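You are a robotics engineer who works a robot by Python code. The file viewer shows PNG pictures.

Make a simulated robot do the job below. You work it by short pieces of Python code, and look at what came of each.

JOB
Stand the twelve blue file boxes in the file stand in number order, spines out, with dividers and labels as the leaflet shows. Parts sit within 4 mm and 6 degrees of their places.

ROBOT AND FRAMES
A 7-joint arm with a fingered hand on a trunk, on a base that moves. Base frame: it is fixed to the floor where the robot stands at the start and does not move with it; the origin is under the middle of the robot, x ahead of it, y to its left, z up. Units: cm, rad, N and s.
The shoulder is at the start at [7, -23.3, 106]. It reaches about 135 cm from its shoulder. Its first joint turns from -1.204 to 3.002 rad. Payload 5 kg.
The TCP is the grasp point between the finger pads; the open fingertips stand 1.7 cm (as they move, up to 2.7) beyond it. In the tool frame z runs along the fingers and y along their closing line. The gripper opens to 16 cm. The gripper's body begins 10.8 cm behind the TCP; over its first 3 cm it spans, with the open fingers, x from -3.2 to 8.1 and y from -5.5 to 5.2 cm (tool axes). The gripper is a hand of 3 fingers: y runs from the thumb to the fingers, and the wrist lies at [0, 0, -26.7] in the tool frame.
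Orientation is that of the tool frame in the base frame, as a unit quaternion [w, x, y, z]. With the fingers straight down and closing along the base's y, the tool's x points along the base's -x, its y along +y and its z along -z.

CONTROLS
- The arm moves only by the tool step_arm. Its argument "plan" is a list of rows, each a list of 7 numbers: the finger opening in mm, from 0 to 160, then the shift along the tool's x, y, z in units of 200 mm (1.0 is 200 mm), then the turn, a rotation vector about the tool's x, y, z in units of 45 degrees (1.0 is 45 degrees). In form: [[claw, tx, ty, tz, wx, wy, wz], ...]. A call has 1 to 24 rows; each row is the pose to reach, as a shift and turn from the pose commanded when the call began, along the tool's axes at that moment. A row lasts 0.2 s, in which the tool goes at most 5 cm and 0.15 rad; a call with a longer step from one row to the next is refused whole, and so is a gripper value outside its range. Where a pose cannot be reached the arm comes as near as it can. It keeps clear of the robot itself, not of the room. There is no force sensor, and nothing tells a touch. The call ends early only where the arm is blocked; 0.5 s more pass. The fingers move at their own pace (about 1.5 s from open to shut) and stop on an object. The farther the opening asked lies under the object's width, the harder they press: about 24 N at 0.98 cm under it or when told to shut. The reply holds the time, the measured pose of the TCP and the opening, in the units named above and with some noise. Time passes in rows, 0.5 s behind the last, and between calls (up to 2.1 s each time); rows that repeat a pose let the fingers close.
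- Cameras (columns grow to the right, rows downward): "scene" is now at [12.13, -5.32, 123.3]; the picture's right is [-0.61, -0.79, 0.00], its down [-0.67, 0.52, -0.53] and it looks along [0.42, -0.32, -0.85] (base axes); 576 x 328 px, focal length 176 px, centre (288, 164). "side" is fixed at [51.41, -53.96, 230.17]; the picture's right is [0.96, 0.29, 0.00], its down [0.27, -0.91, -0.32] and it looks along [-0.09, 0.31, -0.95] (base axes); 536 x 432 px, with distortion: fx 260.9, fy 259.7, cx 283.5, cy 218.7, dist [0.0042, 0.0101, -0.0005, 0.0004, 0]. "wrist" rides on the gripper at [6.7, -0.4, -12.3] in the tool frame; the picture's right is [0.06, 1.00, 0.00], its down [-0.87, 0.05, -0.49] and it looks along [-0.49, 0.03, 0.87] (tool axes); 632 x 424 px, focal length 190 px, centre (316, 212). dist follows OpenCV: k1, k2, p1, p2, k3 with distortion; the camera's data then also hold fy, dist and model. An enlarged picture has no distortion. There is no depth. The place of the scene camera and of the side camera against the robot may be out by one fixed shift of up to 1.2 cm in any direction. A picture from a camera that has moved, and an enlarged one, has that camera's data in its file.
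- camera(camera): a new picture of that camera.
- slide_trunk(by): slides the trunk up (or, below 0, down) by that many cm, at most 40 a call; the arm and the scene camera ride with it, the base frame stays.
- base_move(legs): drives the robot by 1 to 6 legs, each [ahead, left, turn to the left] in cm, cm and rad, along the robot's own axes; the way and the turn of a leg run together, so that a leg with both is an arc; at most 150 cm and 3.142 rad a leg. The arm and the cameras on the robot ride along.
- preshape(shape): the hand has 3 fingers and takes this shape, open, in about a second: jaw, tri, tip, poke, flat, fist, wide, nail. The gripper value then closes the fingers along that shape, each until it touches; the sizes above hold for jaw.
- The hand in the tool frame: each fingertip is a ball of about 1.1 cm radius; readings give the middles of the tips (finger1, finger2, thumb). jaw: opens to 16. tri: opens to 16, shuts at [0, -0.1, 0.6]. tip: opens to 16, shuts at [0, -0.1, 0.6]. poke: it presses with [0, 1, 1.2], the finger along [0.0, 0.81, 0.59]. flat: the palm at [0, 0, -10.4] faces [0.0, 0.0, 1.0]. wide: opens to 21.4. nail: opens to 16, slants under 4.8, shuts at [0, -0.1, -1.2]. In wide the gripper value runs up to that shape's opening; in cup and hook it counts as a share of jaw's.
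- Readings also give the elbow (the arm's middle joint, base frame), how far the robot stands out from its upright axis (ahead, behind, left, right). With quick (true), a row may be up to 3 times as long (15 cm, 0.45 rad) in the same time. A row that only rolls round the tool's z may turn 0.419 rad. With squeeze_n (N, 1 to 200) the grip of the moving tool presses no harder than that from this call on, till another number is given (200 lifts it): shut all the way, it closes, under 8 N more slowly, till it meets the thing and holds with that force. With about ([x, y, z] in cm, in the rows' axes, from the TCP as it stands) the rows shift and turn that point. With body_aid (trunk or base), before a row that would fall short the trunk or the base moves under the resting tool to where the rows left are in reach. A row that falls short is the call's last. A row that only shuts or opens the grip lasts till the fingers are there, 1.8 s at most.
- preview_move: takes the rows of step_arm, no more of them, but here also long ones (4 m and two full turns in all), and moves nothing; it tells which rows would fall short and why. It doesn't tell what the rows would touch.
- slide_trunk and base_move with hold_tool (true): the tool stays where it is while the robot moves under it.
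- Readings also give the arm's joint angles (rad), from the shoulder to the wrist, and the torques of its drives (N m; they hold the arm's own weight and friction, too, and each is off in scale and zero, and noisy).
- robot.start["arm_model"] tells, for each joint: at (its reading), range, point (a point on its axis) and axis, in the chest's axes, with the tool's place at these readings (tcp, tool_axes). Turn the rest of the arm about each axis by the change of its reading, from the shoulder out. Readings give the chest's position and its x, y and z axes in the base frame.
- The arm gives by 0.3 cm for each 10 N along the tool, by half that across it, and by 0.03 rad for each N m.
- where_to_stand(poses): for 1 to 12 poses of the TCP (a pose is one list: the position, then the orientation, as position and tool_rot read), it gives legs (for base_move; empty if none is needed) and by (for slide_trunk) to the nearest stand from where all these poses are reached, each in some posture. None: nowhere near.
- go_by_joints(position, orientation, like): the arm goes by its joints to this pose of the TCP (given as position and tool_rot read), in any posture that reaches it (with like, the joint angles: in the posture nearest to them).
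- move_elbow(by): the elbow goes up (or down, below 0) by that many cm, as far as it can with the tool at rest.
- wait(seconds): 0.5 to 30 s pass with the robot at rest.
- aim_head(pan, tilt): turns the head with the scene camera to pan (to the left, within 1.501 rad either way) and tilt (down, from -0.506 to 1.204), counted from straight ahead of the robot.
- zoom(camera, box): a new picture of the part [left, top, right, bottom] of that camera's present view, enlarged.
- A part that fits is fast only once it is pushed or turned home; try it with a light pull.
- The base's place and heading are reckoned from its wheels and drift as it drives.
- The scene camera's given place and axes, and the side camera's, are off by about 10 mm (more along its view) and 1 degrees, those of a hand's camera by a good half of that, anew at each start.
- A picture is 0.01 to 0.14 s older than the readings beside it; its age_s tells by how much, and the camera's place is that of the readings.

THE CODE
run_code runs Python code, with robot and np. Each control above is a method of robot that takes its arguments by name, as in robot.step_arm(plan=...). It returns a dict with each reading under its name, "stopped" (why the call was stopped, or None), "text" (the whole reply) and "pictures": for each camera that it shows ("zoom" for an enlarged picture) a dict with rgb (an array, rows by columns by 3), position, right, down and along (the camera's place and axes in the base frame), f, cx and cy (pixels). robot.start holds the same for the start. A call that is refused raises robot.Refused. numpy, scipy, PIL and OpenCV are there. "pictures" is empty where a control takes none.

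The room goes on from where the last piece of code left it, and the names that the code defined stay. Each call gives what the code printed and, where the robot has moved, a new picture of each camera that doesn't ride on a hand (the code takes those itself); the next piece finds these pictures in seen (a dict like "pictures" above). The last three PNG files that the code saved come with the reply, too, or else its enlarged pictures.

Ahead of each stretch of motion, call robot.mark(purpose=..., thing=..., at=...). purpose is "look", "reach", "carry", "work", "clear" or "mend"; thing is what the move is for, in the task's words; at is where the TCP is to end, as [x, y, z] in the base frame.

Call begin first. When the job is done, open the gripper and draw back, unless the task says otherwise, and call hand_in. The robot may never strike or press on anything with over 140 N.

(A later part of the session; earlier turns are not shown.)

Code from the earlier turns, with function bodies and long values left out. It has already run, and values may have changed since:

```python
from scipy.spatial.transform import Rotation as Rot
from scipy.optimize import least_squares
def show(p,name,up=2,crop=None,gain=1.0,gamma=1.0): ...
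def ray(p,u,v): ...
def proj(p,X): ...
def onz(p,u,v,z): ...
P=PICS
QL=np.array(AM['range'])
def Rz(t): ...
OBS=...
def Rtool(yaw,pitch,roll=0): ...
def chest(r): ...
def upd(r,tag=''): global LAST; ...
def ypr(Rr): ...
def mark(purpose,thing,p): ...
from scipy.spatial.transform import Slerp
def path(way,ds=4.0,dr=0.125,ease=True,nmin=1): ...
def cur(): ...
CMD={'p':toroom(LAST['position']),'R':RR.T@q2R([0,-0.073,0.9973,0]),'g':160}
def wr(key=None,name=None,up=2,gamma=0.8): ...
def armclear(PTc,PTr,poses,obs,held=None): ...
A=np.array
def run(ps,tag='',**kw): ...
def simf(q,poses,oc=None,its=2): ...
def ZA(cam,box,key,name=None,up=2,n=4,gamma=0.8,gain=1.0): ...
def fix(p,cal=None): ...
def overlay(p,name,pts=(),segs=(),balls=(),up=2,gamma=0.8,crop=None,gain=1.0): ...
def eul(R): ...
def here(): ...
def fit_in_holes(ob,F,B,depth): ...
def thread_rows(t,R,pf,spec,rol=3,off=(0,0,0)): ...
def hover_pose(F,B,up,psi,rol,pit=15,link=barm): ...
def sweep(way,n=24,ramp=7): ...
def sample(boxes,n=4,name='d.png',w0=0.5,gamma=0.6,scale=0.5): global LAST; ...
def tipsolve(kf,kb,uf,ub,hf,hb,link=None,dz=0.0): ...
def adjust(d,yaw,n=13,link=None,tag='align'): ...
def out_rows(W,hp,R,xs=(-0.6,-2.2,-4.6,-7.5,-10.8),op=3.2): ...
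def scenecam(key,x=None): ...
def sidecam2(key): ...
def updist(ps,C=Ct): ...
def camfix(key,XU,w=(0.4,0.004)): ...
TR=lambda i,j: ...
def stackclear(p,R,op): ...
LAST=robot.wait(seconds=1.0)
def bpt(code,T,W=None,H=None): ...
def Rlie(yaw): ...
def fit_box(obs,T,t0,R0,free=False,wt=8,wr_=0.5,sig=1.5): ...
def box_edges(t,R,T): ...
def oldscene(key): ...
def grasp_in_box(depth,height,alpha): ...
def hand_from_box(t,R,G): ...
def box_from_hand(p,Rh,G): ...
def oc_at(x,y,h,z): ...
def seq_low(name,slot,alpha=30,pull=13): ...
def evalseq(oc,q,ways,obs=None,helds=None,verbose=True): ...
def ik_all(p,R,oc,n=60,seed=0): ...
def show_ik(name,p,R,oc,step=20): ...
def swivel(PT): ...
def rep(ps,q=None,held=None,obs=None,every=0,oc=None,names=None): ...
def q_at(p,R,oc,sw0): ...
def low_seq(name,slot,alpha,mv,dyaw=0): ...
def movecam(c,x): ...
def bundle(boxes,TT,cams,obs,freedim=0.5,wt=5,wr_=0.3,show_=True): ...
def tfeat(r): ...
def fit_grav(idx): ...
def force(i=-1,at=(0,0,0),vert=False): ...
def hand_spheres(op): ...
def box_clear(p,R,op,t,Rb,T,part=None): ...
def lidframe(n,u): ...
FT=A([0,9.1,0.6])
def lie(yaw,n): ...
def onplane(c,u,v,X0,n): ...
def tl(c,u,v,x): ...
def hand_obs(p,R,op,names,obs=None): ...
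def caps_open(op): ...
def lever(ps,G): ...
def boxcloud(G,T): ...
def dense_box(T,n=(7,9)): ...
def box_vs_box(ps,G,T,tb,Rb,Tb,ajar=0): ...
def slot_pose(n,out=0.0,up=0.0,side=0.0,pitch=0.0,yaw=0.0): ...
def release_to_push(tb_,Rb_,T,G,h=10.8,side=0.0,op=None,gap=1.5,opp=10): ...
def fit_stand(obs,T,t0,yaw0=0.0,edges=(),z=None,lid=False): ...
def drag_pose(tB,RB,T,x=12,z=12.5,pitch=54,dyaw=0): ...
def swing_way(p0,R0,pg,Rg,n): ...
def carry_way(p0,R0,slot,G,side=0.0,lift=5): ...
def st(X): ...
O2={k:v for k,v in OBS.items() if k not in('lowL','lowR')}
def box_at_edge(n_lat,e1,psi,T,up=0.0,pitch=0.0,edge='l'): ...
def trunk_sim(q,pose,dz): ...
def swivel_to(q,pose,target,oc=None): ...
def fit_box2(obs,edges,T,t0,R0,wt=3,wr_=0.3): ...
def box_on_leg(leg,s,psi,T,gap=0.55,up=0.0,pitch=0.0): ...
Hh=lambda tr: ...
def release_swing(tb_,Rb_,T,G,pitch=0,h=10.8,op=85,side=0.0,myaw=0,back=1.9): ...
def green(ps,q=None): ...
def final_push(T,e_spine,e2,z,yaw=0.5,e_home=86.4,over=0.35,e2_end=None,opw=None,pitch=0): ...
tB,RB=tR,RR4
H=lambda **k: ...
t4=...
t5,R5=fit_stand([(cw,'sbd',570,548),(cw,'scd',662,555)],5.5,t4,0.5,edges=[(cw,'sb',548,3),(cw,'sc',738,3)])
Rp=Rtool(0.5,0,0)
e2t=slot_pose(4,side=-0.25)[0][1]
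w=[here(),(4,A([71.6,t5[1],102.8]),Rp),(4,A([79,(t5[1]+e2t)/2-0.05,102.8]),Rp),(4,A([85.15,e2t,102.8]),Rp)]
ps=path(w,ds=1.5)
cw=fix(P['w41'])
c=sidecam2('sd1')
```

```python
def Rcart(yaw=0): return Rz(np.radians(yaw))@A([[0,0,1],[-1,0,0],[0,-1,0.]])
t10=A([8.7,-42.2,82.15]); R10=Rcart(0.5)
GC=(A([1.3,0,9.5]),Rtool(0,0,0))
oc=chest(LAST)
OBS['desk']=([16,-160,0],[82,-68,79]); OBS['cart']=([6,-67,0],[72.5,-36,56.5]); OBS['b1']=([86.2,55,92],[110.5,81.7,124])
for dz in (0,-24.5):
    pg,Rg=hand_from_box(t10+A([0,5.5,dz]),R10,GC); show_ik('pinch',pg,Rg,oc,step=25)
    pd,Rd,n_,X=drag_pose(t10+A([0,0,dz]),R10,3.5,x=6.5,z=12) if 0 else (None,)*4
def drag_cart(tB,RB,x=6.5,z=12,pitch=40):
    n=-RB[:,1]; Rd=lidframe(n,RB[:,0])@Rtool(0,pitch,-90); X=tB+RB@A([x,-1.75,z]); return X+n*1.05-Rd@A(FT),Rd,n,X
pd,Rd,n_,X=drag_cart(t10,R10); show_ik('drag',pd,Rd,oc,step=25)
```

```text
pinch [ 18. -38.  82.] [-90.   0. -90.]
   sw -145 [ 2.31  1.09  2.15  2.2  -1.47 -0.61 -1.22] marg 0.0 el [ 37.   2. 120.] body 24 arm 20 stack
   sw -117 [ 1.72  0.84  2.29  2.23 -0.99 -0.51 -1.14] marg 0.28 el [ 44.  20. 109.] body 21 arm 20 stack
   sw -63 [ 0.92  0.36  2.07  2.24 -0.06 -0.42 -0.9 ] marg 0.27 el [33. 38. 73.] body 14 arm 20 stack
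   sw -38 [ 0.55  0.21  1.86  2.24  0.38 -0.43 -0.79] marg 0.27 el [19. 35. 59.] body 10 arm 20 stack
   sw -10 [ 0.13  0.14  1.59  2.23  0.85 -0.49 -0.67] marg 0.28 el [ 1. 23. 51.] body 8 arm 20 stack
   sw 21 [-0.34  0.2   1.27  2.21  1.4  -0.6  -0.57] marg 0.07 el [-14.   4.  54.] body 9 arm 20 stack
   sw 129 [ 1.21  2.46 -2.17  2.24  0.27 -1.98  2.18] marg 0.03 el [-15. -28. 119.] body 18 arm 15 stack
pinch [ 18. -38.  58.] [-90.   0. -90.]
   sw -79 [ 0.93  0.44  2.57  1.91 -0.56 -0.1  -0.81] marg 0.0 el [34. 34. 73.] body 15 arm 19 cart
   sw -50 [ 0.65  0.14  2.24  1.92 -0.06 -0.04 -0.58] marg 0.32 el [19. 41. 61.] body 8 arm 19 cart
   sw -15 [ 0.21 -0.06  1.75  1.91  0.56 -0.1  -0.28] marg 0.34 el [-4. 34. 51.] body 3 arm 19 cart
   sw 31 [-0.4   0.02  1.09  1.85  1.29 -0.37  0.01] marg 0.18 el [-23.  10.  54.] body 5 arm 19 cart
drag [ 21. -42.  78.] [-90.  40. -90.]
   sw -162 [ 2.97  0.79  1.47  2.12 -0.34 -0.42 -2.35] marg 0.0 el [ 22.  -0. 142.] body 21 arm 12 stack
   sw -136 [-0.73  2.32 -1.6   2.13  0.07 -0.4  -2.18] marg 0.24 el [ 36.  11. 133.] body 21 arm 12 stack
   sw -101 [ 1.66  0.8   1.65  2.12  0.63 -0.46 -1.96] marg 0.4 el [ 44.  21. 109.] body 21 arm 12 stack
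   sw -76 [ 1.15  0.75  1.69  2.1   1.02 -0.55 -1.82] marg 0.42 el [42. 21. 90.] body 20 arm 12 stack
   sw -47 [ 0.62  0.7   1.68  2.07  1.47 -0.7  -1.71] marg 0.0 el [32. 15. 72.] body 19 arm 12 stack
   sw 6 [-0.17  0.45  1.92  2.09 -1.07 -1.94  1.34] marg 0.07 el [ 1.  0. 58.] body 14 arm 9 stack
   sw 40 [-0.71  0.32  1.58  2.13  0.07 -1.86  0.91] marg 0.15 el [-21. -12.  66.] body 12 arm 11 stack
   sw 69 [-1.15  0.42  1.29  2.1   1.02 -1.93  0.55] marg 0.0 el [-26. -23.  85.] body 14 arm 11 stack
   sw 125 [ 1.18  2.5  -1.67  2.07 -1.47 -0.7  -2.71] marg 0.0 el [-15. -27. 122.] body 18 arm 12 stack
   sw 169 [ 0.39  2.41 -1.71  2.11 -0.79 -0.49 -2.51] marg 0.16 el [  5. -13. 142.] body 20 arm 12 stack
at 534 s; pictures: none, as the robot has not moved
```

```python
def show_ik2(name,p,R,oc,sws=(-30,-10,10,30)):
    sol=ik_all(p,R,oc,n=40); out=[]
    for s in sws:
        c=[x for x in sol if abs(x[0]-s)<25]
        if not c: continue
        q0=min(c,key=lambda x:abs(x[0]-s)-30*np.minimum(x[1]-QL[:,0],QL[:,1]-x[1]).min())[1]
        q,el=swivel_to(q0,(0,p,R),s,oc); Qs,Es,PTc,PTr=simf(q,[(0,p,R)],oc); body,ca,ch=armclear(PTc,PTr,[(0,p,R)],OBS)
        print(f"  {name} sw {swivel(PTr[-1]):.0f} q {Qs[-1].round(2)} marg {np.minimum(Qs[-1]-QL[:,0],QL[:,1]-Qs[-1]).min():.2f} el {PTr[-1,3].round(0)} body {body:.0f} arm {ca[0]:.0f} {ca[1]}")
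for z in (122,135):
    oc=oc_at(-32.6,38.5,43.7,z); print('trunk',z)
    for dz in (0,-24.5):
        pg,Rg=hand_from_box(t10+A([0,5.5,dz]),R10,GC); show_ik2('pinch',pg,Rg,oc,(-25,0))
        pd,Rd,n_,X=drag_cart(t10+A([0,0,dz]),R10); show_ik2('drag ',pd,Rd,oc,(-25,0))
    for n in (5,12): show_ik2(f'slot{n}',*hand_from_box(*slot_pose(n,out=2),GC),oc,(-10,))
```

```text
trunk 122
  pinch sw -25 q [ 0.35  0.01  1.86  2.05  0.43 -0.2  -0.46] marg 0.41 el [ 4. 36. 69.] body 5 arm 20 stack
  pinch sw 0 q [-0.01 -0.04  1.52  2.03  0.85 -0.29 -0.31] marg 0.36 el [-11.  25.  66.] body 4 arm 20 stack
  drag  sw -32 q [ 0.36  0.41  1.79  1.97  1.22 -0.85 -1.16] marg 0.24 el [18. 20. 75.] body 13 arm 12 stack
  pinch sw -25 q [ 0.3  -0.04  1.95  1.6   0.35  0.2  -0.2 ] marg 0.36 el [ 0. 36. 68.] body 4 arm 19 cart
  pinch sw 0 q [-0.   -0.08  1.54  1.57  0.79  0.06  0.06] marg 0.32 el [-12.  27.  66.] body 2 arm 19 cart
  drag  sw -25 q [ 0.27  0.17  1.92  1.67  0.66 -0.68 -0.45] marg 0.57 el [ 7. 27. 69.] body 8 arm 10 stack
  drag  sw -0 q [-0.02  0.09  1.61  1.65  0.81 -0.83 -0.14] marg 0.49 el [-7. 19. 66.] body 7 arm 10 stack
  slot5 sw -10 q [ 0.57  0.08  0.33  1.6   0.49 -0.49  1.2 ] marg 0.48 el [16. 46. 77.] body 7 arm 14 green
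  slot12 sw -10 q [ 0.43  0.19  0.76  1.78 -0.02 -0.65  1.41] marg 0.59 el [16. 35. 74.] body 9 arm 18 mid
trunk 135
  pinch sw -25 q [ 0.33 -0.04  1.92  1.84  0.37  0.01 -0.31] marg 0.36 el [ 2. 38. 81.] body 4 arm 20 green
  pinch sw -0 q [ 0.   -0.09  1.54  1.81  0.79 -0.1  -0.11] marg 0.31 el [-12.  28.  79.] body 2 arm 20 stack
  drag  sw -25 q [ 0.28  0.23  1.84  1.83  0.9  -0.81 -0.7 ] marg 0.56 el [10. 24. 83.] body 10 arm 12 stack
  drag  sw 0 q [-0.04  0.16  1.58  1.81  1.09 -0.98 -0.45] marg 0.37 el [-4. 16. 80.] body 8 arm 12 stack
  pinch sw -25 q [ 0.24  0.02  1.96  1.27  0.38  0.43 -0.08] marg 0.42 el [ 0. 31. 80.] body 5 arm 19 cart
  pinch sw -0 q [-0.01 -0.01  1.51  1.2   0.85  0.25  0.28] marg 0.40 el [-9. 24. 79.] body 5 arm 19 cart
  drag  sw -25 q [ 0.24  0.16  1.98  1.41  0.49 -0.48 -0.25] marg 0.56 el [ 5. 26. 81.] body 8 arm 10 stack
  drag  sw 0 q [-0.02  0.08  1.63  1.4   0.63 -0.64  0.09] marg 0.48 el [-7. 20. 79.] body 6 arm 10 stack
  slot5 sw -10 q [ 0.47  0.05  0.37  1.49  0.42 -0.3   1.31] marg 0.45 el [12. 43. 87.] body 6 arm 15 green
  slot12 sw -10 q [ 0.35  0.13  0.8   1.66 -0.05 -0.43  1.43] marg 0.53 el [11. 34. 84.] body 7 arm 18 mid
at 534 s; pictures: none, as the robot has not moved
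```

```python
O2={k:v for k,v in OBS.items() if k not in('lowL','lowR','stack')}
g0,p0,R0=here(); pr=(20,p0+A([-8,-1,0]),R0)
psr=path([here(),pr],ds=3); qr=rep(psr,obs=O2)
qq,oc=trunk_sim(qr,pr,26); print(qq.round(2),swivel(simf(qq,[pr],oc)[3][-1]))
def stack_obs(k):  # boxes left: top one is k
    return ([8,-67,56],[42,-39.3,83.9-3.5*k+1.0])
pd,Rd,n_,X=drag_cart(t10,R10)
end=[(160,pd+A([0,5,7]),Rd),(160,pd+A([0,0,3]),Rd)]
V=[(80,A([65,15,102]),Rtool(-32,8,-30)),(150,A([42,-24,94]),Rtool(-70,28,-72))]
ps,qk=sweep([pr]+V+end,24,3); q1=rep(ps,q=qq,oc=oc,obs=O2,every=4)
pe=pd-n_*0.8-R10[:,0]*5.7; tP=t10-R10[:,0]*5.5; pg,Rg=hand_from_box(tP,R10,GC)
ps2=path([ps[-1],(160,pd-n_*0.8,Rd),(160,pe,Rd)],ds=1.5); q2=rep(ps2,q=q1,oc=oc,obs=O2)
ps3=path([(160,pe,Rd),(160,pe+n_*2.3,Rd),(110,pg+A([0,2.5,0.5]),Rtool(-89.5,14,-90)),(55,pg,Rg)],ds=2.5,dr=0.12); q3=rep(ps3,q=q2,oc=oc,obs=O2)
t08=A([9.3,-39.7,78.65]); print([box_clear(p[1],p[2],p[0]/10,tP,R10,3.5) for p in ps3],[box_clear(p[1],p[2],p[0]/10,t08,R10,3.5) for p in [ps[-1]]+ps2+ps3])
def cart_carry(p0,R0,n,G,side=0.0,yaw=0.0,pitch=-22):
    p1,R1=hand_from_box(*slot_pose(n,out=31,up=2.5,side=side,pitch=pitch,yaw=yaw),G); z0=p0[2]
    return [(0,p0,R0),(0,p0+A([0,1,2.5]),Rtool(-90,-3,-90)),(0,p0+A([8,10,6+0.2*(82-z0)]),Rtool(-77,-12,-80)),(0,A([48,-6,0.35*z0+0.65*p1[2]]),Rtool(-42,-24,-42)),(0,p1,R1)]
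w=cart_carry(pg,Rg,10,GC); psc,qk=sweep(w,24,3); O3=dict(O2); q4=rep(psc,q=q3,oc=oc,held=boxcloud(GC,3.5),obs=O2,every=4,names=['mid','up','postR','tape','desk']); print(lever(psc,GC).round(1))
```

```text
rows 4 q [ 0.69  0.16  0.06  1.81  0.9  -0.77  0.95] sw -1 marg 0.56 j5 err 0.00 body 8.9 green 17.3 arm 17.3 green hand 0.5 b1 [0, 0]
[ 0.38  0.14  0.08  1.68  0.71 -0.46  1.34] 2.8369325861050103
sweep: max step 6.3 0.119
rows 24 q [ 0.07  0.25  1.64  1.88  1.23 -0.97 -0.75] sw -9 marg 0.01 j5 err 0.01 body 6.7 green 17.6 arm 17.6 green hand 7.1 b1 [0, 0]
    [ 77.  61. 103.] [ 0.  0. -0.] [ 0.38  0.14  0.08  1.68  0.71 -0.46  1.33] [12. 37. 82.] 2
    [ 73.  40. 103.] [-13.   6. -13.] [ 0.24  0.22  0.19  1.9   0.94 -0.63  0.98] [ 9. 29. 80.] 6
    [ 66.  17. 102.] [-30.   8. -29.] [ 0.08  0.29  0.38  2.05  1.17 -0.69  0.59] [ 6. 19. 79.] 11
    [56. -5. 99.] [-47.  21. -47.] [ 0.04  0.3   0.71  2.12  1.4  -0.9  -0.02] [ 5. 16. 79.] 8
    [ 42. -24.  94.] [-69.  28. -71.] [ 0.09  0.26  1.1   2.06  1.45 -0.86 -0.55] [ 5. 18. 79.] -1
    [ 22. -35.  87.] [-86.  39. -87.] [ 0.13  0.23  1.56  2.07  1.45 -0.94 -0.99] [ 5. 19. 79.] -12
rows 8 q [ 0.11  0.14  1.6   1.93  1.19 -0.9  -0.68] sw -11 marg 0.27 j5 err 0.00 body 7.8 green 34.3 arm 34.3 green hand 17.1 cart [3, 1]
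rows 9 q [-0.06 -0.08  1.46  1.86  0.88 -0.17 -0.12] sw 5 marg 0.24 j5 err 0.02 body 2.0 green 30.7 arm 30.2 cart hand 18.3 cart [0, 1]
[0.24, 2.03, 3.06, 3.74, 4.02, 3.63, 2.14, 1.36, 1.0] [2.92, 3.45, 4.32, 2.91, 2.65, 2.65, 2.65, 2.65, 2.65, 3.74, 5.53, 6.56, 5.77, 4.98, 4.11, 2.48, 0.86, 0.06]
sweep: max step 4.7 0.145
rows 24 q [-0.07 -0.25  0.63  2.18  0.03 -0.01  1.38] sw -13 marg 0.14 j2 err 0.01 body -7.0 green 22.3 arm 22.3 green hand 7.7 desk [0, 43]
    {'mid': 10.3, 'up': 12.2, 'postR': 14.3, 'tape': 15.0, 'desk': 7.7}
    [ 18. -38.  83.] [-90.  -0. -90.] [-0.06 -0.08  1.46  1.86  0.88 -0.17 -0.12] [-15.  25.  76.] 4
    [ 26. -28.  88.] [-77. -12. -80.] [-0.07 -0.17  1.31  1.96  0.77  0.04  0.06] [-18.  29.  76.] 3
    [ 39. -17.  93.] [-58. -15. -60.] [-0.06 -0.17  1.17  2.02  0.57  0.05  0.37] [-17.  30.  76.] 0
    [48. -4. 97.] [-40. -23. -40.] [-0.07 -0.17  1.05  2.02  0.36  0.16  0.75] [-18.  30.  76.] -1
    [ 52.  12. 100.] [-22. -19. -22.] [-0.09 -0.23  0.9   2.17  0.18 -0.01  1.05] [-20.  32.  77.] -5
    [ 53.  30. 103.] [ -5. -21.  -6.] [-0.07 -0.25  0.71  2.2   0.05 -0.03  1.3 ] [-21.  35.  77.] -11
[0.  0.3 0.1 0.3 0.6 1.4 2.2 2.9 3.5 4.  4.4 4.6 5.  5.8 6.4 6.9 7.3 7.5 7.7 7.8 7.7 7.6 7.5 7.5]
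at 534 s; pictures: none, as the robot has not moved
```

```python
AL=12; GC=(A([1.45,0,9.5]),Rtool(0,-AL,0))
def drag_cart(tB,RB,x=6.5,z=12,pitch=42,dy=18):
    n=-RB[:,1]; Rd=lidframe(n,RB[:,0])@Rtool(dy,pitch,-90); X=tB+RB@A([x,-1.75,z]); return X+n*1.05-Rd@A(FT),Rd,n,X
pd,Rd,n_,X=drag_cart(t10,R10,z=13); print(pd,ypr(Rd))
end=[(160,pd+A([1,5,7]),Rd),(160,pd+A([0,0,3]),Rd)]
V=[(80,A([68,18,102]),Rtool(-18,8,-25)),(150,A([46,-21,94]),Rtool(-50,28,-68))]
ps,qk=sweep([pr]+V+end,24,3); q1=rep(ps,q=qq,oc=oc,obs=O2)
pe=pd-n_*0.8-R10[:,0]*5.7; tP=t10-R10[:,0]*5.6; pg,Rg=hand_from_box(tP,R10,GC); print(pg,ypr(Rg))
ps2=path([ps[-1],(160,pd-n_*0.8,Rd),(160,pe,Rd)],ds=1.5); q2=rep(ps2,q=q1,oc=oc,obs=O2)
ps3=path([(160,pe,Rd),(160,pe+n_*2.3,Rd),(110,pg+A([-0.3,2.5,0.5]),Rtool(-76,14,-90)),(55,pg,Rg)],ds=2.5,dr=0.12); q3=rep(ps3,q=q2,oc=oc,obs=O2)
print([box_clear(p[1],p[2],p[0]/10,tP,R10,3.5) for p in ps3],[box_clear(p[1],p[2],p[0]/10,t08,R10,3.5) for p in [ps[-1]]+ps2+ps3])
def cart_carry(p0,R0,n,G,side=0.0,yaw=0.0,pitch=-20,out=26.5):
    p1,R1=hand_from_box(*slot_pose(n,out=out,up=2.0,side=side,pitch=pitch,yaw=yaw),G); z0=p0[2]; y0=ypr(R0)[0]
    return [(0,p0,R0),(0,p0+A([0.3,0.8,2.5]),Rtool(y0,-3,-90)),(0,p0+A([11,9,6+0.2*(82-z0)]),Rtool(-64,-14,-79)),(0,A([53,-2,0.35*z0+0.65*p1[2]]),Rtool(-30,-30,-42)),(0,p1,R1)]
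for n in (10,5):
    w=cart_carry(pg,Rg,n,GC); psc,qk=sweep(w,24,3); q4=rep(psc,q=q3,oc=oc,held=boxcloud(GC,3.5),obs=O2,every=4,names=['mid','up','postR','tape','desk']); print(lever(psc,GC).round(1))
```

```text
[ 19.68 -42.39  78.59] [-71.5  42.  -90. ]
sweep: max step 6.3 0.114
rows 24 q [-0.25  0.05  1.68  1.99  0.25 -1.28  0.16] sw 16 marg 0.32 j4 err 0.04 body 5.1 green 17.7 arm 17.7 green hand 7.1 b1 [0, 0]
[ 18.16 -37.97  82.15] [-77.5   0.  -90. ]
rows 8 q [-0.3  -0.04  1.52  2.04  0.43 -1.23  0.15] sw 21 marg 0.36 j2 err 0.00 body 3.8 green 39.9 arm 34.3 cart hand 17.4 cart [3, 1]
rows 9 q [-0.44 -0.1   1.16  1.9   0.97 -0.33  0.16] sw 35 marg 0.29 j2 err 0.02 body 0.0 green 40.6 arm 29.7 cart hand 18.6 cart [0, 1]
[0.3, 2.08, 3.09, 3.73, 4.01, 3.69, 2.2, 1.39, 1.0] [2.53, 3.04, 4.08, 2.91, 2.65, 2.65, 2.65, 2.65, 2.65, 3.8, 5.58, 6.51, 5.7, 4.96, 4.16, 2.52, 0.85, 0.02]
sweep: max step 4.7 0.134
rows 24 q [-0.1  -0.01  0.46  2.    0.27  0.22  1.51] sw 3 marg 0.30 j2 err 0.01 body 0.6 green 26.3 arm 26.3 green hand 7.1 mid [16, 41]
    {'mid': 7.1, 'up': 7.4, 'postR': 11.3, 'tape': 10.6, 'desk': 7.8}
    [ 18. -38.  83.] [-78.  -0. -90.] [-0.44 -0.1   1.16  1.9   0.97 -0.33  0.16] [-30.  13.  81.] 34
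    [ 29. -29.  88.] [-65. -13. -80.] [-0.42 -0.07  1.04  1.92  0.91 -0.06  0.33] [-28.  13.  80.] 31
    [ 42. -18.  92.] [-48. -19. -62.] [-0.37 -0.01  0.92  1.95  0.75  0.04  0.62] [-24.  13.  79.] 26
    [52. -4. 96.] [-32. -28. -44.] [-0.29  0.05  0.8   1.9   0.61  0.23  0.92] [-18.  13.  78.] 21
    [56. 13. 99.] [-17. -28. -25.] [-0.24  0.03  0.67  1.99  0.45  0.2   1.19] [-16.  17.  77.] 14
    [ 58.  30. 102.] [ -4. -30.  -7.] [-0.14  0.01  0.52  2.01  0.32  0.2   1.43] [-14.  22.  76.] 6
[0.  0.2 0.4 0.8 1.1 1.9 2.6 3.3 3.9 4.5 4.9 5.2 5.4 5.8 6.4 7.  7.4 7.7 7.9 7.9 7.9 7.8 7.7 7.7]
sweep: max step 5.8 0.154
rows 24 q [ 0.09 -0.13  0.25  1.85  0.35  0.32  1.27] sw -12 marg 0.27 j2 err 0.01 body -3.2 green 10.3 arm 10.3 green hand 3.4 b1 [21, 41]
    {'mid': 7.6, 'up': 7.3, 'postR': 11.1, 'tape': 12.4, 'desk': 7.9}
    [ 18. -38.  83.] [-78.  -1. -90.] [-0.44 -0.1   1.16  1.9   0.97 -0.33  0.16] [-30.  13.  81.] 34
    [ 30. -28.  89.] [-62. -14. -77.] [-0.42 -0.07  1.02  1.93  0.89 -0.04  0.37] [-27.  13.  80.] 31
    [ 46. -14.  93.] [-43. -21. -57.] [-0.34  0.01  0.89  1.93  0.71  0.07  0.7 ] [-21.  13.  78.] 24
    [54.  4. 97.] [-26. -29. -37.] [-0.26  0.04  0.73  1.94  0.56  0.24  1.  ] [-17.  15.  77.] 17
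    [ 57.  26. 100.] [-14. -29. -20.] [-0.14 -0.03  0.52  2.01  0.46  0.21  1.11] [-15.  24.  76.] 3
    [ 58.  49. 103.] [ -3. -31.  -5.] [ 0.02 -0.11  0.32  1.93  0.37  0.27  1.22] [-12.  34.  76.] -8
[0.  0.1 0.5 0.9 1.5 2.4 3.2 3.9 4.5 5.  5.3 5.5 6.1 6.6 7.1 7.4 7.6 7.8 7.9 7.9 7.9 7.8 7.7 7.7]
at 534 s; pictures: none, as the robot has not moved
```

```python
mark('clear','file box 04',pr[1])
run(psr,'clear 04')
mark('reach','file box 10',pd)
r=upd(robot.slide_trunk(by=26,hold_tool=True),'trunk'); print(r['text'][-300:])
r=upd(robot.aim_head(pan=-1.05,tilt=0.6),'head')
print(cur()[0],CMD['p'])
```

```text
clear 04 t 535.3 stop None room [ 77.07  61.42 102.78] ypr [ 0.26  0.08 -0.01] open 1.86 q [ 0.69  0.16  0.05  1.82  0.93 -0.76  0.93] el [22. 47. 66.] zc 105.94
   model [ 0.69  0.16  0.06  1.81  0.9  -0.77  0.95]
trunk t 539.6 stop None room [ 77.07  61.41 102.77] ypr [ 0.18  0.07 -0.09] open 1.86 q [ 0.38  0.15  0.06  1.69  0.73 -0.46  1.32] el [12. 37. 82.] zc 131.77
31.86, 81.72]
trunk travel left (down, up): [-71.0, 23.0]
robot x, y, heading: [-19.21, 46.92, 0.446]
stands out: [98.6, 28.0, 28.0, 63.0]
chest position: [-18.4, 46.88, 131.77]
chest axes: [[0.9024, 0.4309, -0.0038], [-0.4309, 0.9024, 0.0035], [0.0049, -0.0015, 1.0]]
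head pan, tilt: [-0.351, 0.349]
head t 541.0 stop None room [ 77.08  61.42 102.83] ypr [ 0.18  0.07 -0.09] open 1.86 q [ 0.38  0.15  0.06  1.69  0.73 -0.47  1.32] el [12. 37. 82.] zc 131.77
[ 77.08  61.42 102.83] [ 77.15  61.33 102.8 ]
at 541 s; pictures: scene, side
```

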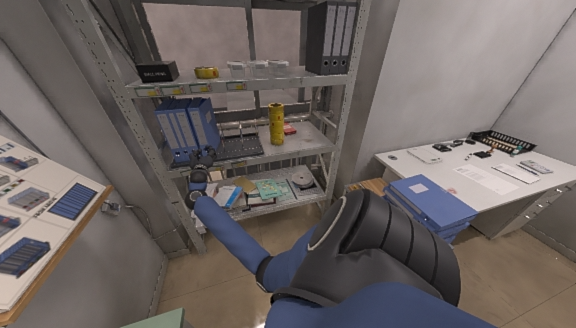

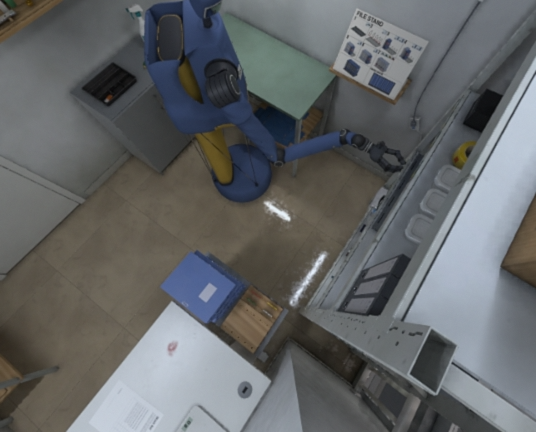

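```python
ps,qk=sweep([here()]+V+end,24,3); q1=rep(ps,obs=O2)
mark('reach','file box 10',pd)
run(ps,'to 10',quick=qk)
wr(); wr('w42','b.png')
cw=fix(P['w42']); overlay(cw,'b.png',segs=box_edges(t10,R10,3.5)+box_edges(t08,R10,3.5))
z=ZA('scene',[145,85,285,185],'s42','a.png',up=2,n=3)
```

```text
sweep: max step 6.3 0.114
rows 24 q [-0.24  0.05  1.69  2.    0.25 -1.28  0.13] sw 15 marg 0.31 j4 err 0.04 body 5.0 green 18.1 arm 18.1 green hand 7.1 b1 [0, 0]
to 10 t 546.8 stop None room [ 19.37 -42.    81.9 ] ypr [-71.39  41.74 -89.77] open 16.0 q [-0.23  0.04  1.69  2.02  0.27 -1.29  0.12] el [-17.  13.  78.] zc 131.97
   model [-0.24  0.05  1.69  2.    0.25 -1.28  0.13]
at 547 s; pictures: scene, side, b.png, a.png
```

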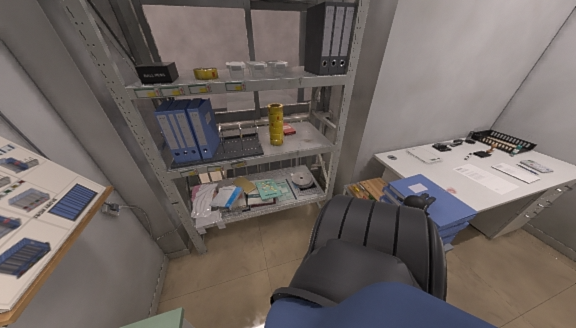

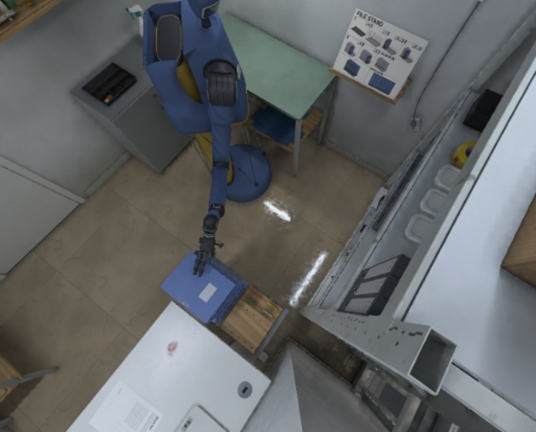

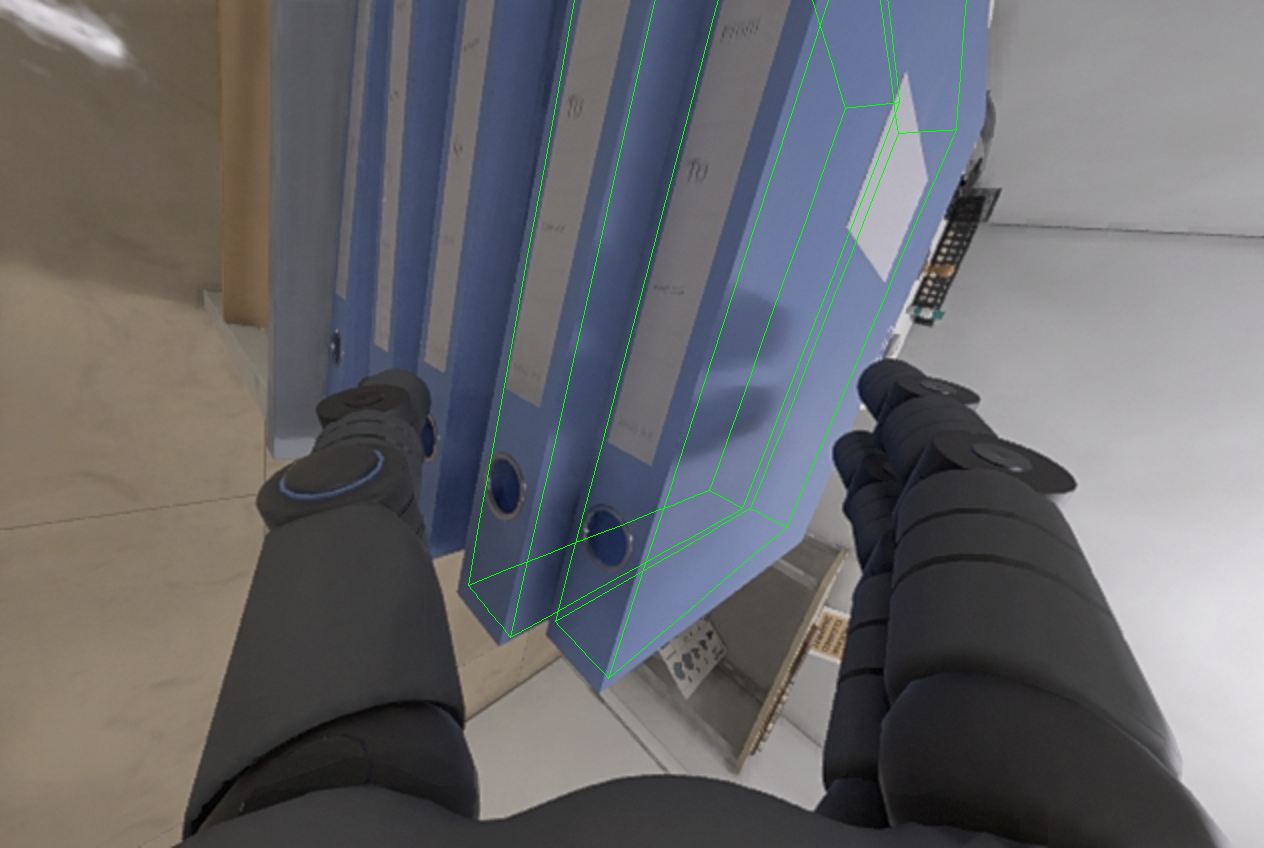

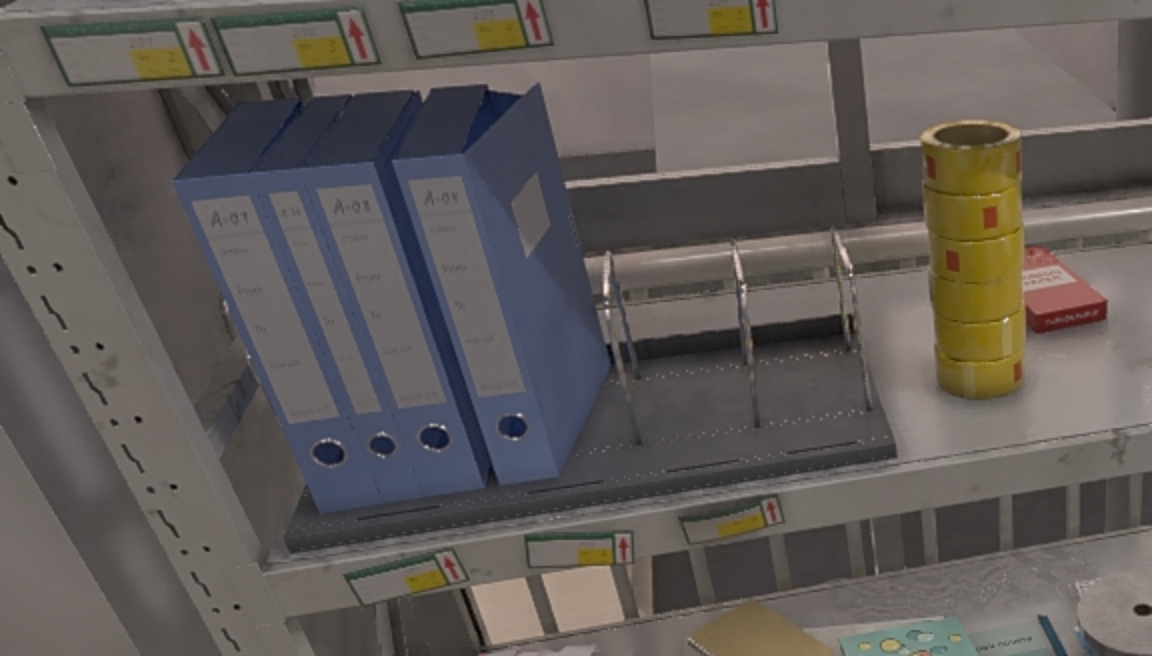

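```python
FEAT={'ring':A([0,0,6.43]),'lab':A([0,0,10.14])}
def bp(code,T=3.5): return FEAT[code] if code in FEAT else bpt(code,T)
def fit_flat(obs,edges,t0,yaw0=0.0,T=3.5,wz=0.5,tilt=0.01):
    def mk(x): return t0+x[:3],Rot.from_rotvec([x[4],x[5],0]).as_matrix()@Rcart(yaw0+x[3])
    def res(x):
        t,R=mk(x); out=[]
        for c,code,u,v in obs: out+=list(proj(c,t+R@bp(code,T))[0]*2-A([u,v]))
        for c,(ca,cb),u,v in edges:
            a,b=t+R@bp(ca,T),t+R@bp(cb,T); o,d=ray(c,u/2,v/2); n=np.cross(a-o,b-o); out.append(d@n/np.linalg.norm(n)*c['f']*2/max(0.3,d@A(c['along'])))
        return np.r_[A(out)/1.5,x[:2]/3,x[2]/wz,x[3]/5,x[4:]/tilt]
    o=least_squares(res,np.zeros(6)); t,R=mk(o.x); print('flat',t.round(2),'yaw',round(yaw0+o.x[3],1),'tilt',np.degrees(o.x[4:]).round(1),'res',(1.5*np.abs(o.fun[:-6]).max()).round(1)); return t,R
SB,SC=('sbd','sbt'),('scd','sct')
t10,R10=fit_flat([(cw,'scd',602,694),(cw,'sbd',548,630),(cw,'ring',608,536),(cw,'lab',630,453.5)],[(cw,SC,818,0),(cw,SB,716,0)],t10,0.5)
t08,R08=fit_flat([(cw,'scd',502,645),(cw,'sbd',458,592),(cw,'ring',506,487),(cw,'lab',521.5,398)],[(cw,SC,655,0),(cw,SB,572,0)],t08,0.5)
```

```text
flat [  7.77 -42.23  81.91] yaw -0.0 tilt [-0.4  0.3] res 3.9
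flat [  8.75 -39.5   78.34] yaw -0.0 tilt [ 0.5 -0.6] res 3.3
at 547 s; pictures: none, as the robot has not moved
```

```python
def drag_and_swing(tB,RB,e2_to,name,GC,press=0.9,x=6.8,z=13.5):
    pd,Rd,n_,X=drag_cart(tB,RB,x=x,z=z); d=e2_to-tB[1]; pe=pd-n_*press+A([0,d+0.15,0]); tP=tB+A([0,d,0]); pg,Rg=hand_from_box(tP,RB,GC)
    pa=path([here(),(160,pd-n_*press,Rd)],ds=1.5,ease=(True,False))+path([(160,pd-n_*press,Rd),(160,pe,Rd)],ds=1.6)
    pre=(85,pg-Rg[:,2]*3.2+A([0,0,0.3]),Slerp([0,1],Rot.from_matrix([Rd,Rg]))(0.9).as_matrix())
    pb=path([(160,pe,Rd),(160,pe+n_*2.4,Rd),pre],ds=2.2,dr=0.12)
    return pa,pb,pe,tP,pg,Rg
pa,pb,pe,tP,pg,Rg=drag_and_swing(t10,R10,-35.9,'10',GC)
rep(pa+pb,obs=O2); print([box_clear(p[1],p[2],p[0]/10,t08,R08,3.5) for p in pa+pb]); print([box_clear(p[1],p[2],p[0]/10,tP,R10,3.5) for p in pb])
mark('work','file box 10',pe); run(pa,'drag 10'); print(force(-1,FT))
mark('reach','file box 10',pg); run(pb,'swing 10')
wr(); wr('w43','b.png')
cw=fix(P['w43']); overlay(cw,'b.png',segs=box_edges(tP,R10,3.5)+box_edges(t08,R08,3.5))
z=ZA('side',[150,240,300,370],'sd2','a.png',up=2,n=2)
```

```text
rows 18 q [-0.44 -0.16  1.13  2.    1.   -0.39  0.08] sw 33 marg 0.25 j2 err 0.02 body -2.2 green 40.4 arm 33.6 cart hand 17.0 cart [3, 1]
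[2.67, 3.45, 3.71, 2.52, 2.51, 2.5, 2.49, 2.48, 2.47, 2.46, 3.55, 5.27, 6.06, 5.56, 4.74, 4.2, 4.0, 3.98]
[0.14, 1.86, 2.66, 3.14, 3.32, 3.21, 2.88, 2.62]
drag 10 t 549.3 stop None room [ 18.91 -36.19  78.05] ypr [-72.81  40.3  -90.56] open 16.0 q [-0.33 -0.06  1.47  2.06  0.55 -1.21  0.1 ] el [-24.  14.  79.] zc 131.81
   model [-0.32 -0.05  1.47  2.05  0.53 -1.22  0.1 ]
(array([-1.2, -1.8, 11.4]), array([1.2, 2.4, 1.1]), array([ 6.4, -7.8, -4.4, -7.5, -0.6, -3. , -0.1]))
swing 10 t 551.9 stop None room [ 16.31 -34.16  82.45] ypr [-77.69   3.88 -90.35] open 9.05 q [-0.63 -0.05  0.91  2.    1.25 -0.5   0.16] el [-34.   5.  85.] zc 131.82
   model [-0.44 -0.15  1.12  2.    1.   -0.4   0.08]
at 552 s; pictures: scene, side, b.png, a.png
```

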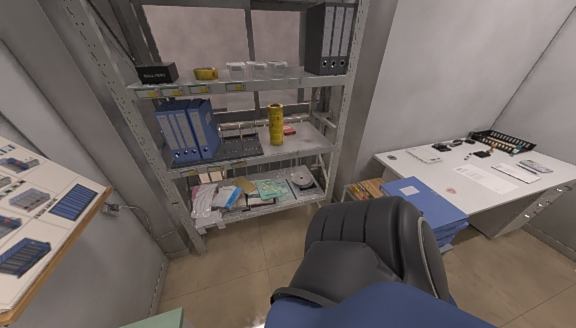

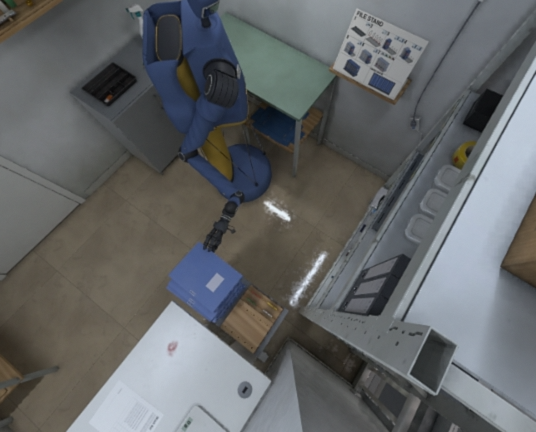

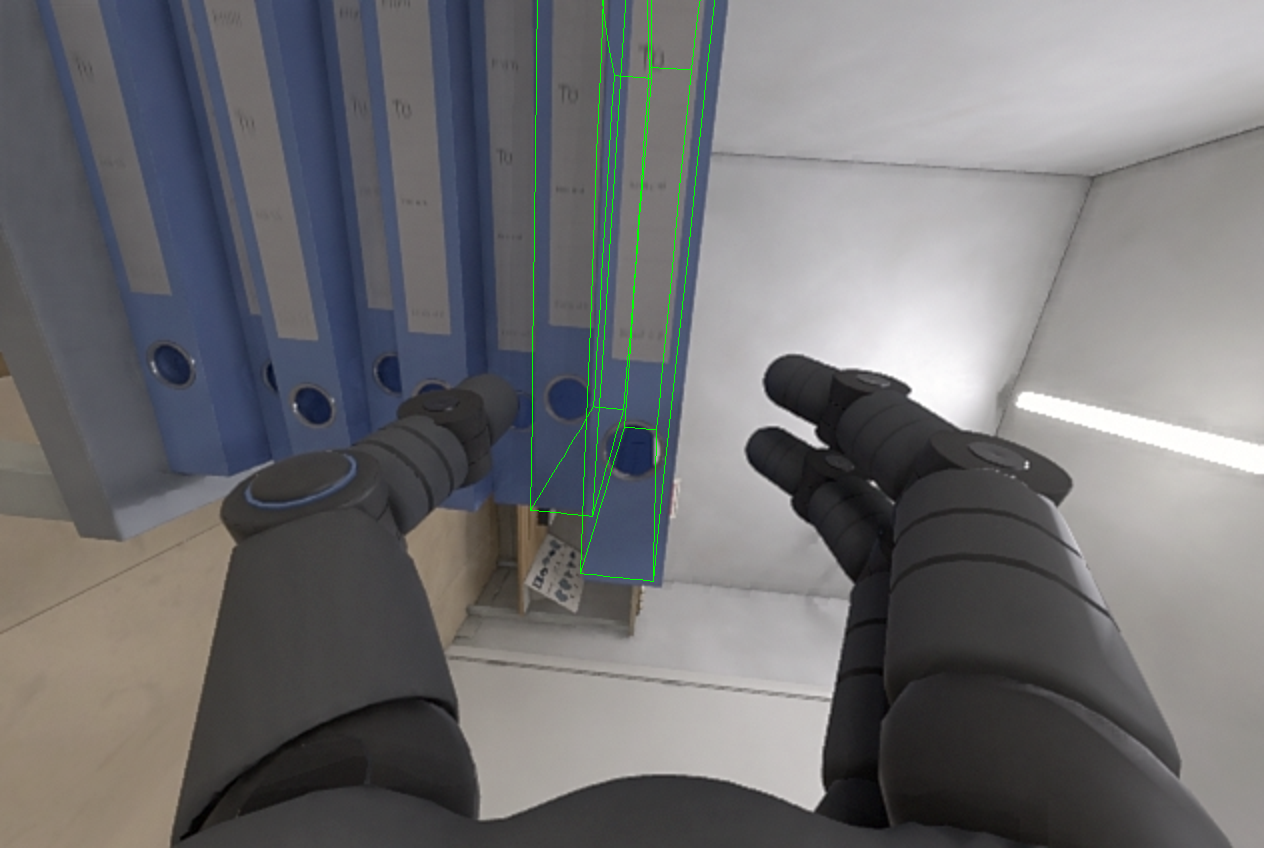

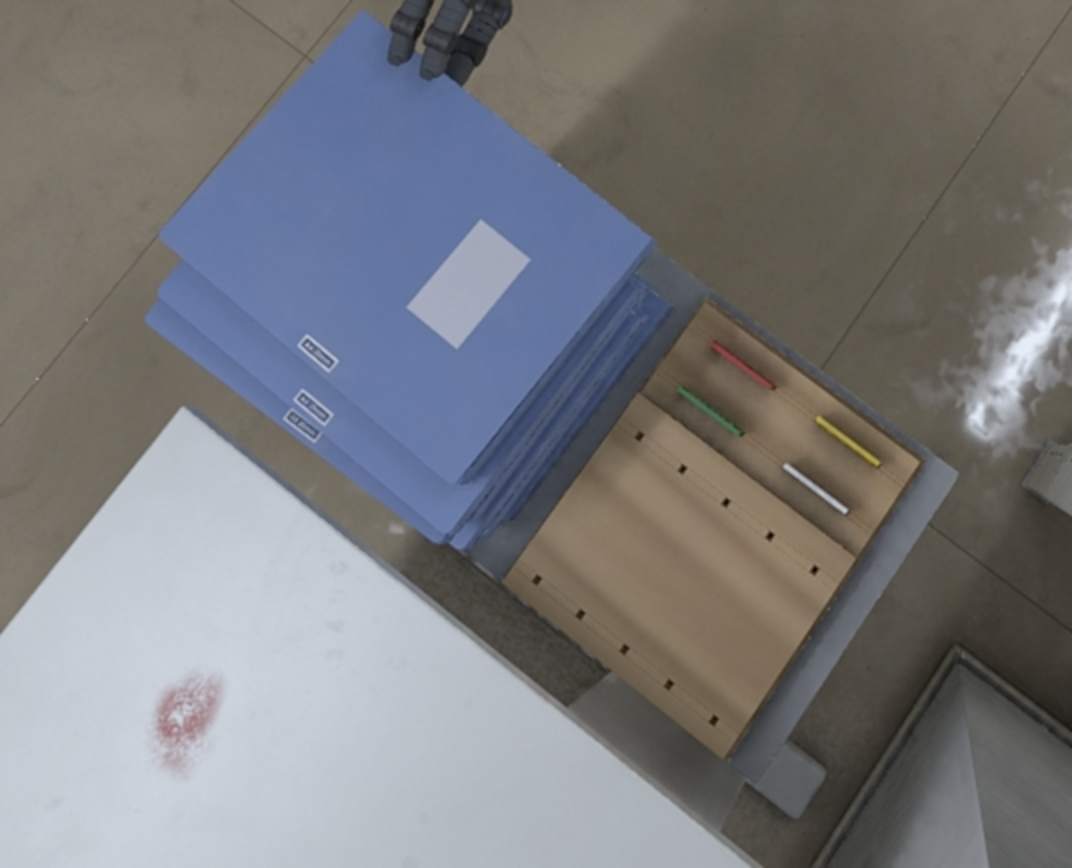

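```python
import inspect
print(here())
print(FT,GC,SB,SC)
```

```text
(85.0, array([ 16.61, -34.23,  82.15]), array([[ 0.98,  0.03,  0.22],
       [ 0.22, -0.06, -0.97],
       [-0.01,  1.  , -0.07]]))
[0.  9.1 0.6] (array([1.45, 0.  , 9.5 ]), array([[-0.21,  0.  ,  0.98],
       [ 0.  , -1.  ,  0.  ],
       [ 0.98,  0.  ,  0.21]])) ('sbd', 'sbt') ('scd', 'sct')
at 552 s; pictures: none, as the robot has not moved
```

```python
wr('w44'); wr('w44','w44.png'); cw=fix(P['w44'])
print(tP, t08 if 't08' in globals() else None, cur())
overlay(cw,'o44.png',pts=[tP+RB@bp(c,3.5) for c in ('ring','lab')],segs=box_edges(tP,RB,3.5))
print(eul(RB@Rcart(0).T))
```

```text
[  7.77 -35.9   81.91] [  8.75 -39.5   78.34] (array([ 16.31, -34.16,  82.45]), array([[ 0.98,  0.02,  0.21],
       [ 0.21, -0.06, -0.97],
       [-0.01,  1.  , -0.07]]))
[1.   0.56 6.03]
at 552 s; pictures: w44.png, o44.png
```

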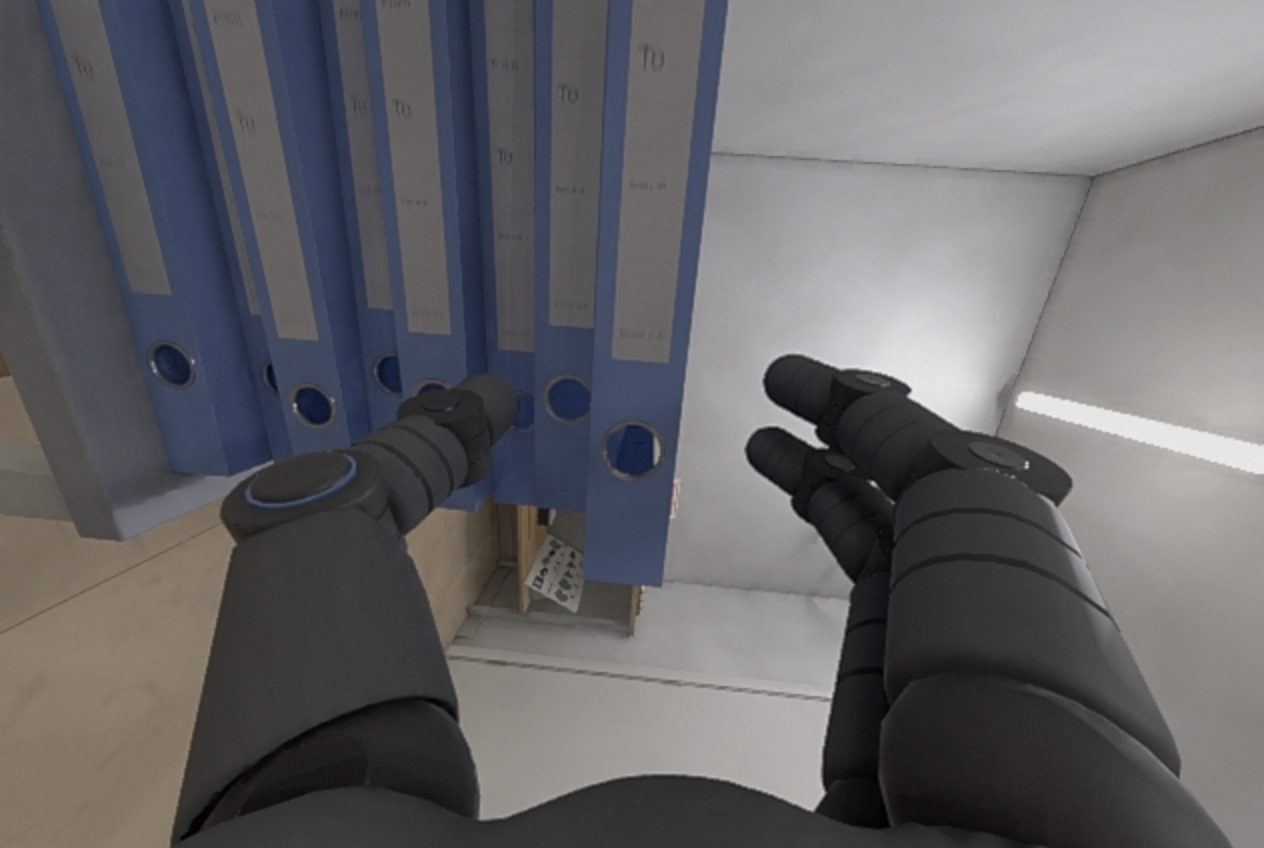

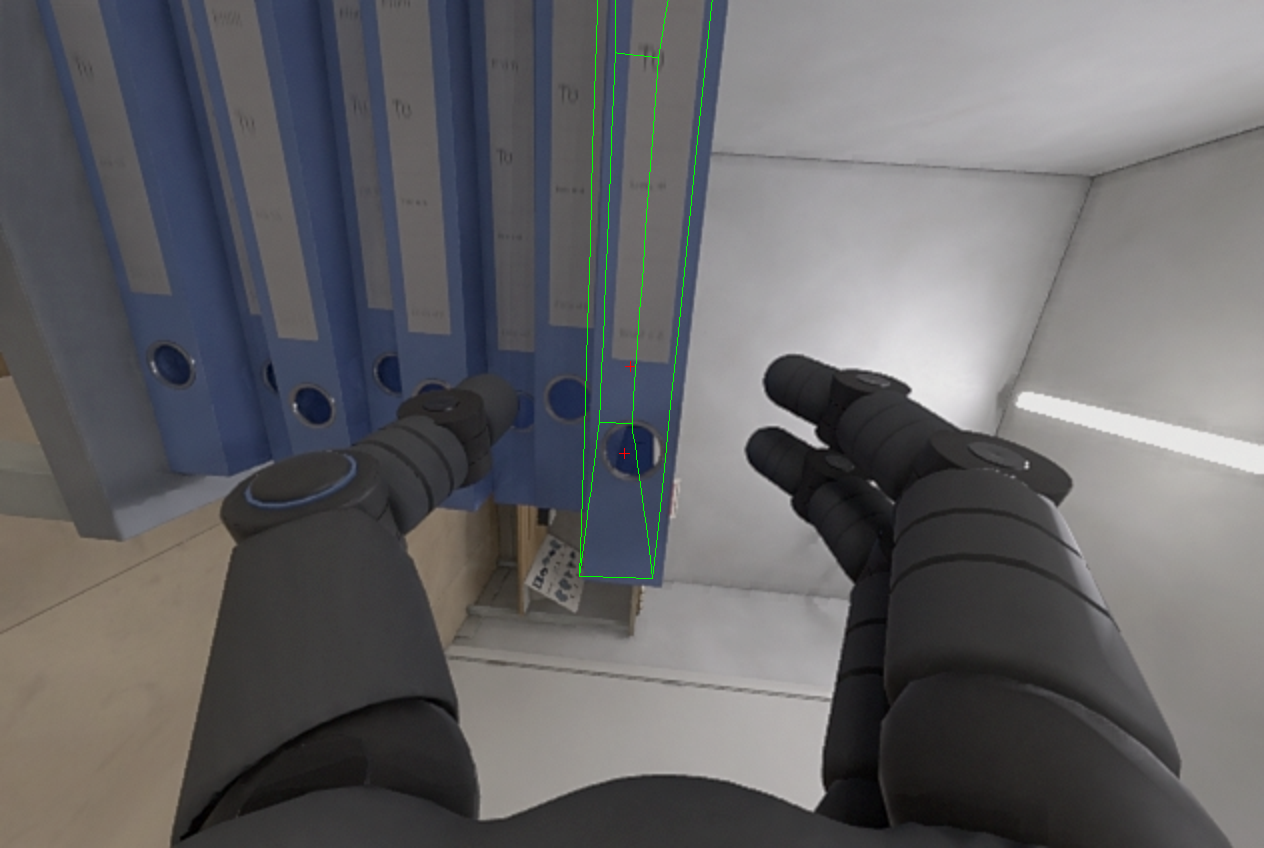

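```python
t10,R10=fit_flat([(cw,'scd',663,586),(cw,'sbd',583,581),(cw,'ring',633,449),(cw,'lab',640,360)],[(cw,SC,727,0),(cw,SB,610,0),(cw,SB,596,300)],tP,0.0)
t8,R8=fit_flat([(cw,'ring',568,398),(cw,'lab',570,327)],[(cw,SB,537,0),(cw,SB,535,300)],t08,0.0)
overlay(cw,'o44.png',pts=[t10+R10@bp(c,3.5) for c in ('ring','lab')]+[t8+R8@bp(c,3.5) for c in ('ring','lab')],segs=box_edges(t10,R10,3.5)+box_edges(t8,R8,3.5))
z=ZA('wrist',[240,0,400,120],'zz','zz.png',up=2,n=2)
```

```text
flat [  8.18 -35.04  82.24] yaw -0.7 tilt [0.2 0.4] res 1.9
flat [  8.84 -40.21  78.35] yaw 0.1 tilt [ 0. -0.] res 0.7
at 552 s; pictures: o44.png, zz.png
```

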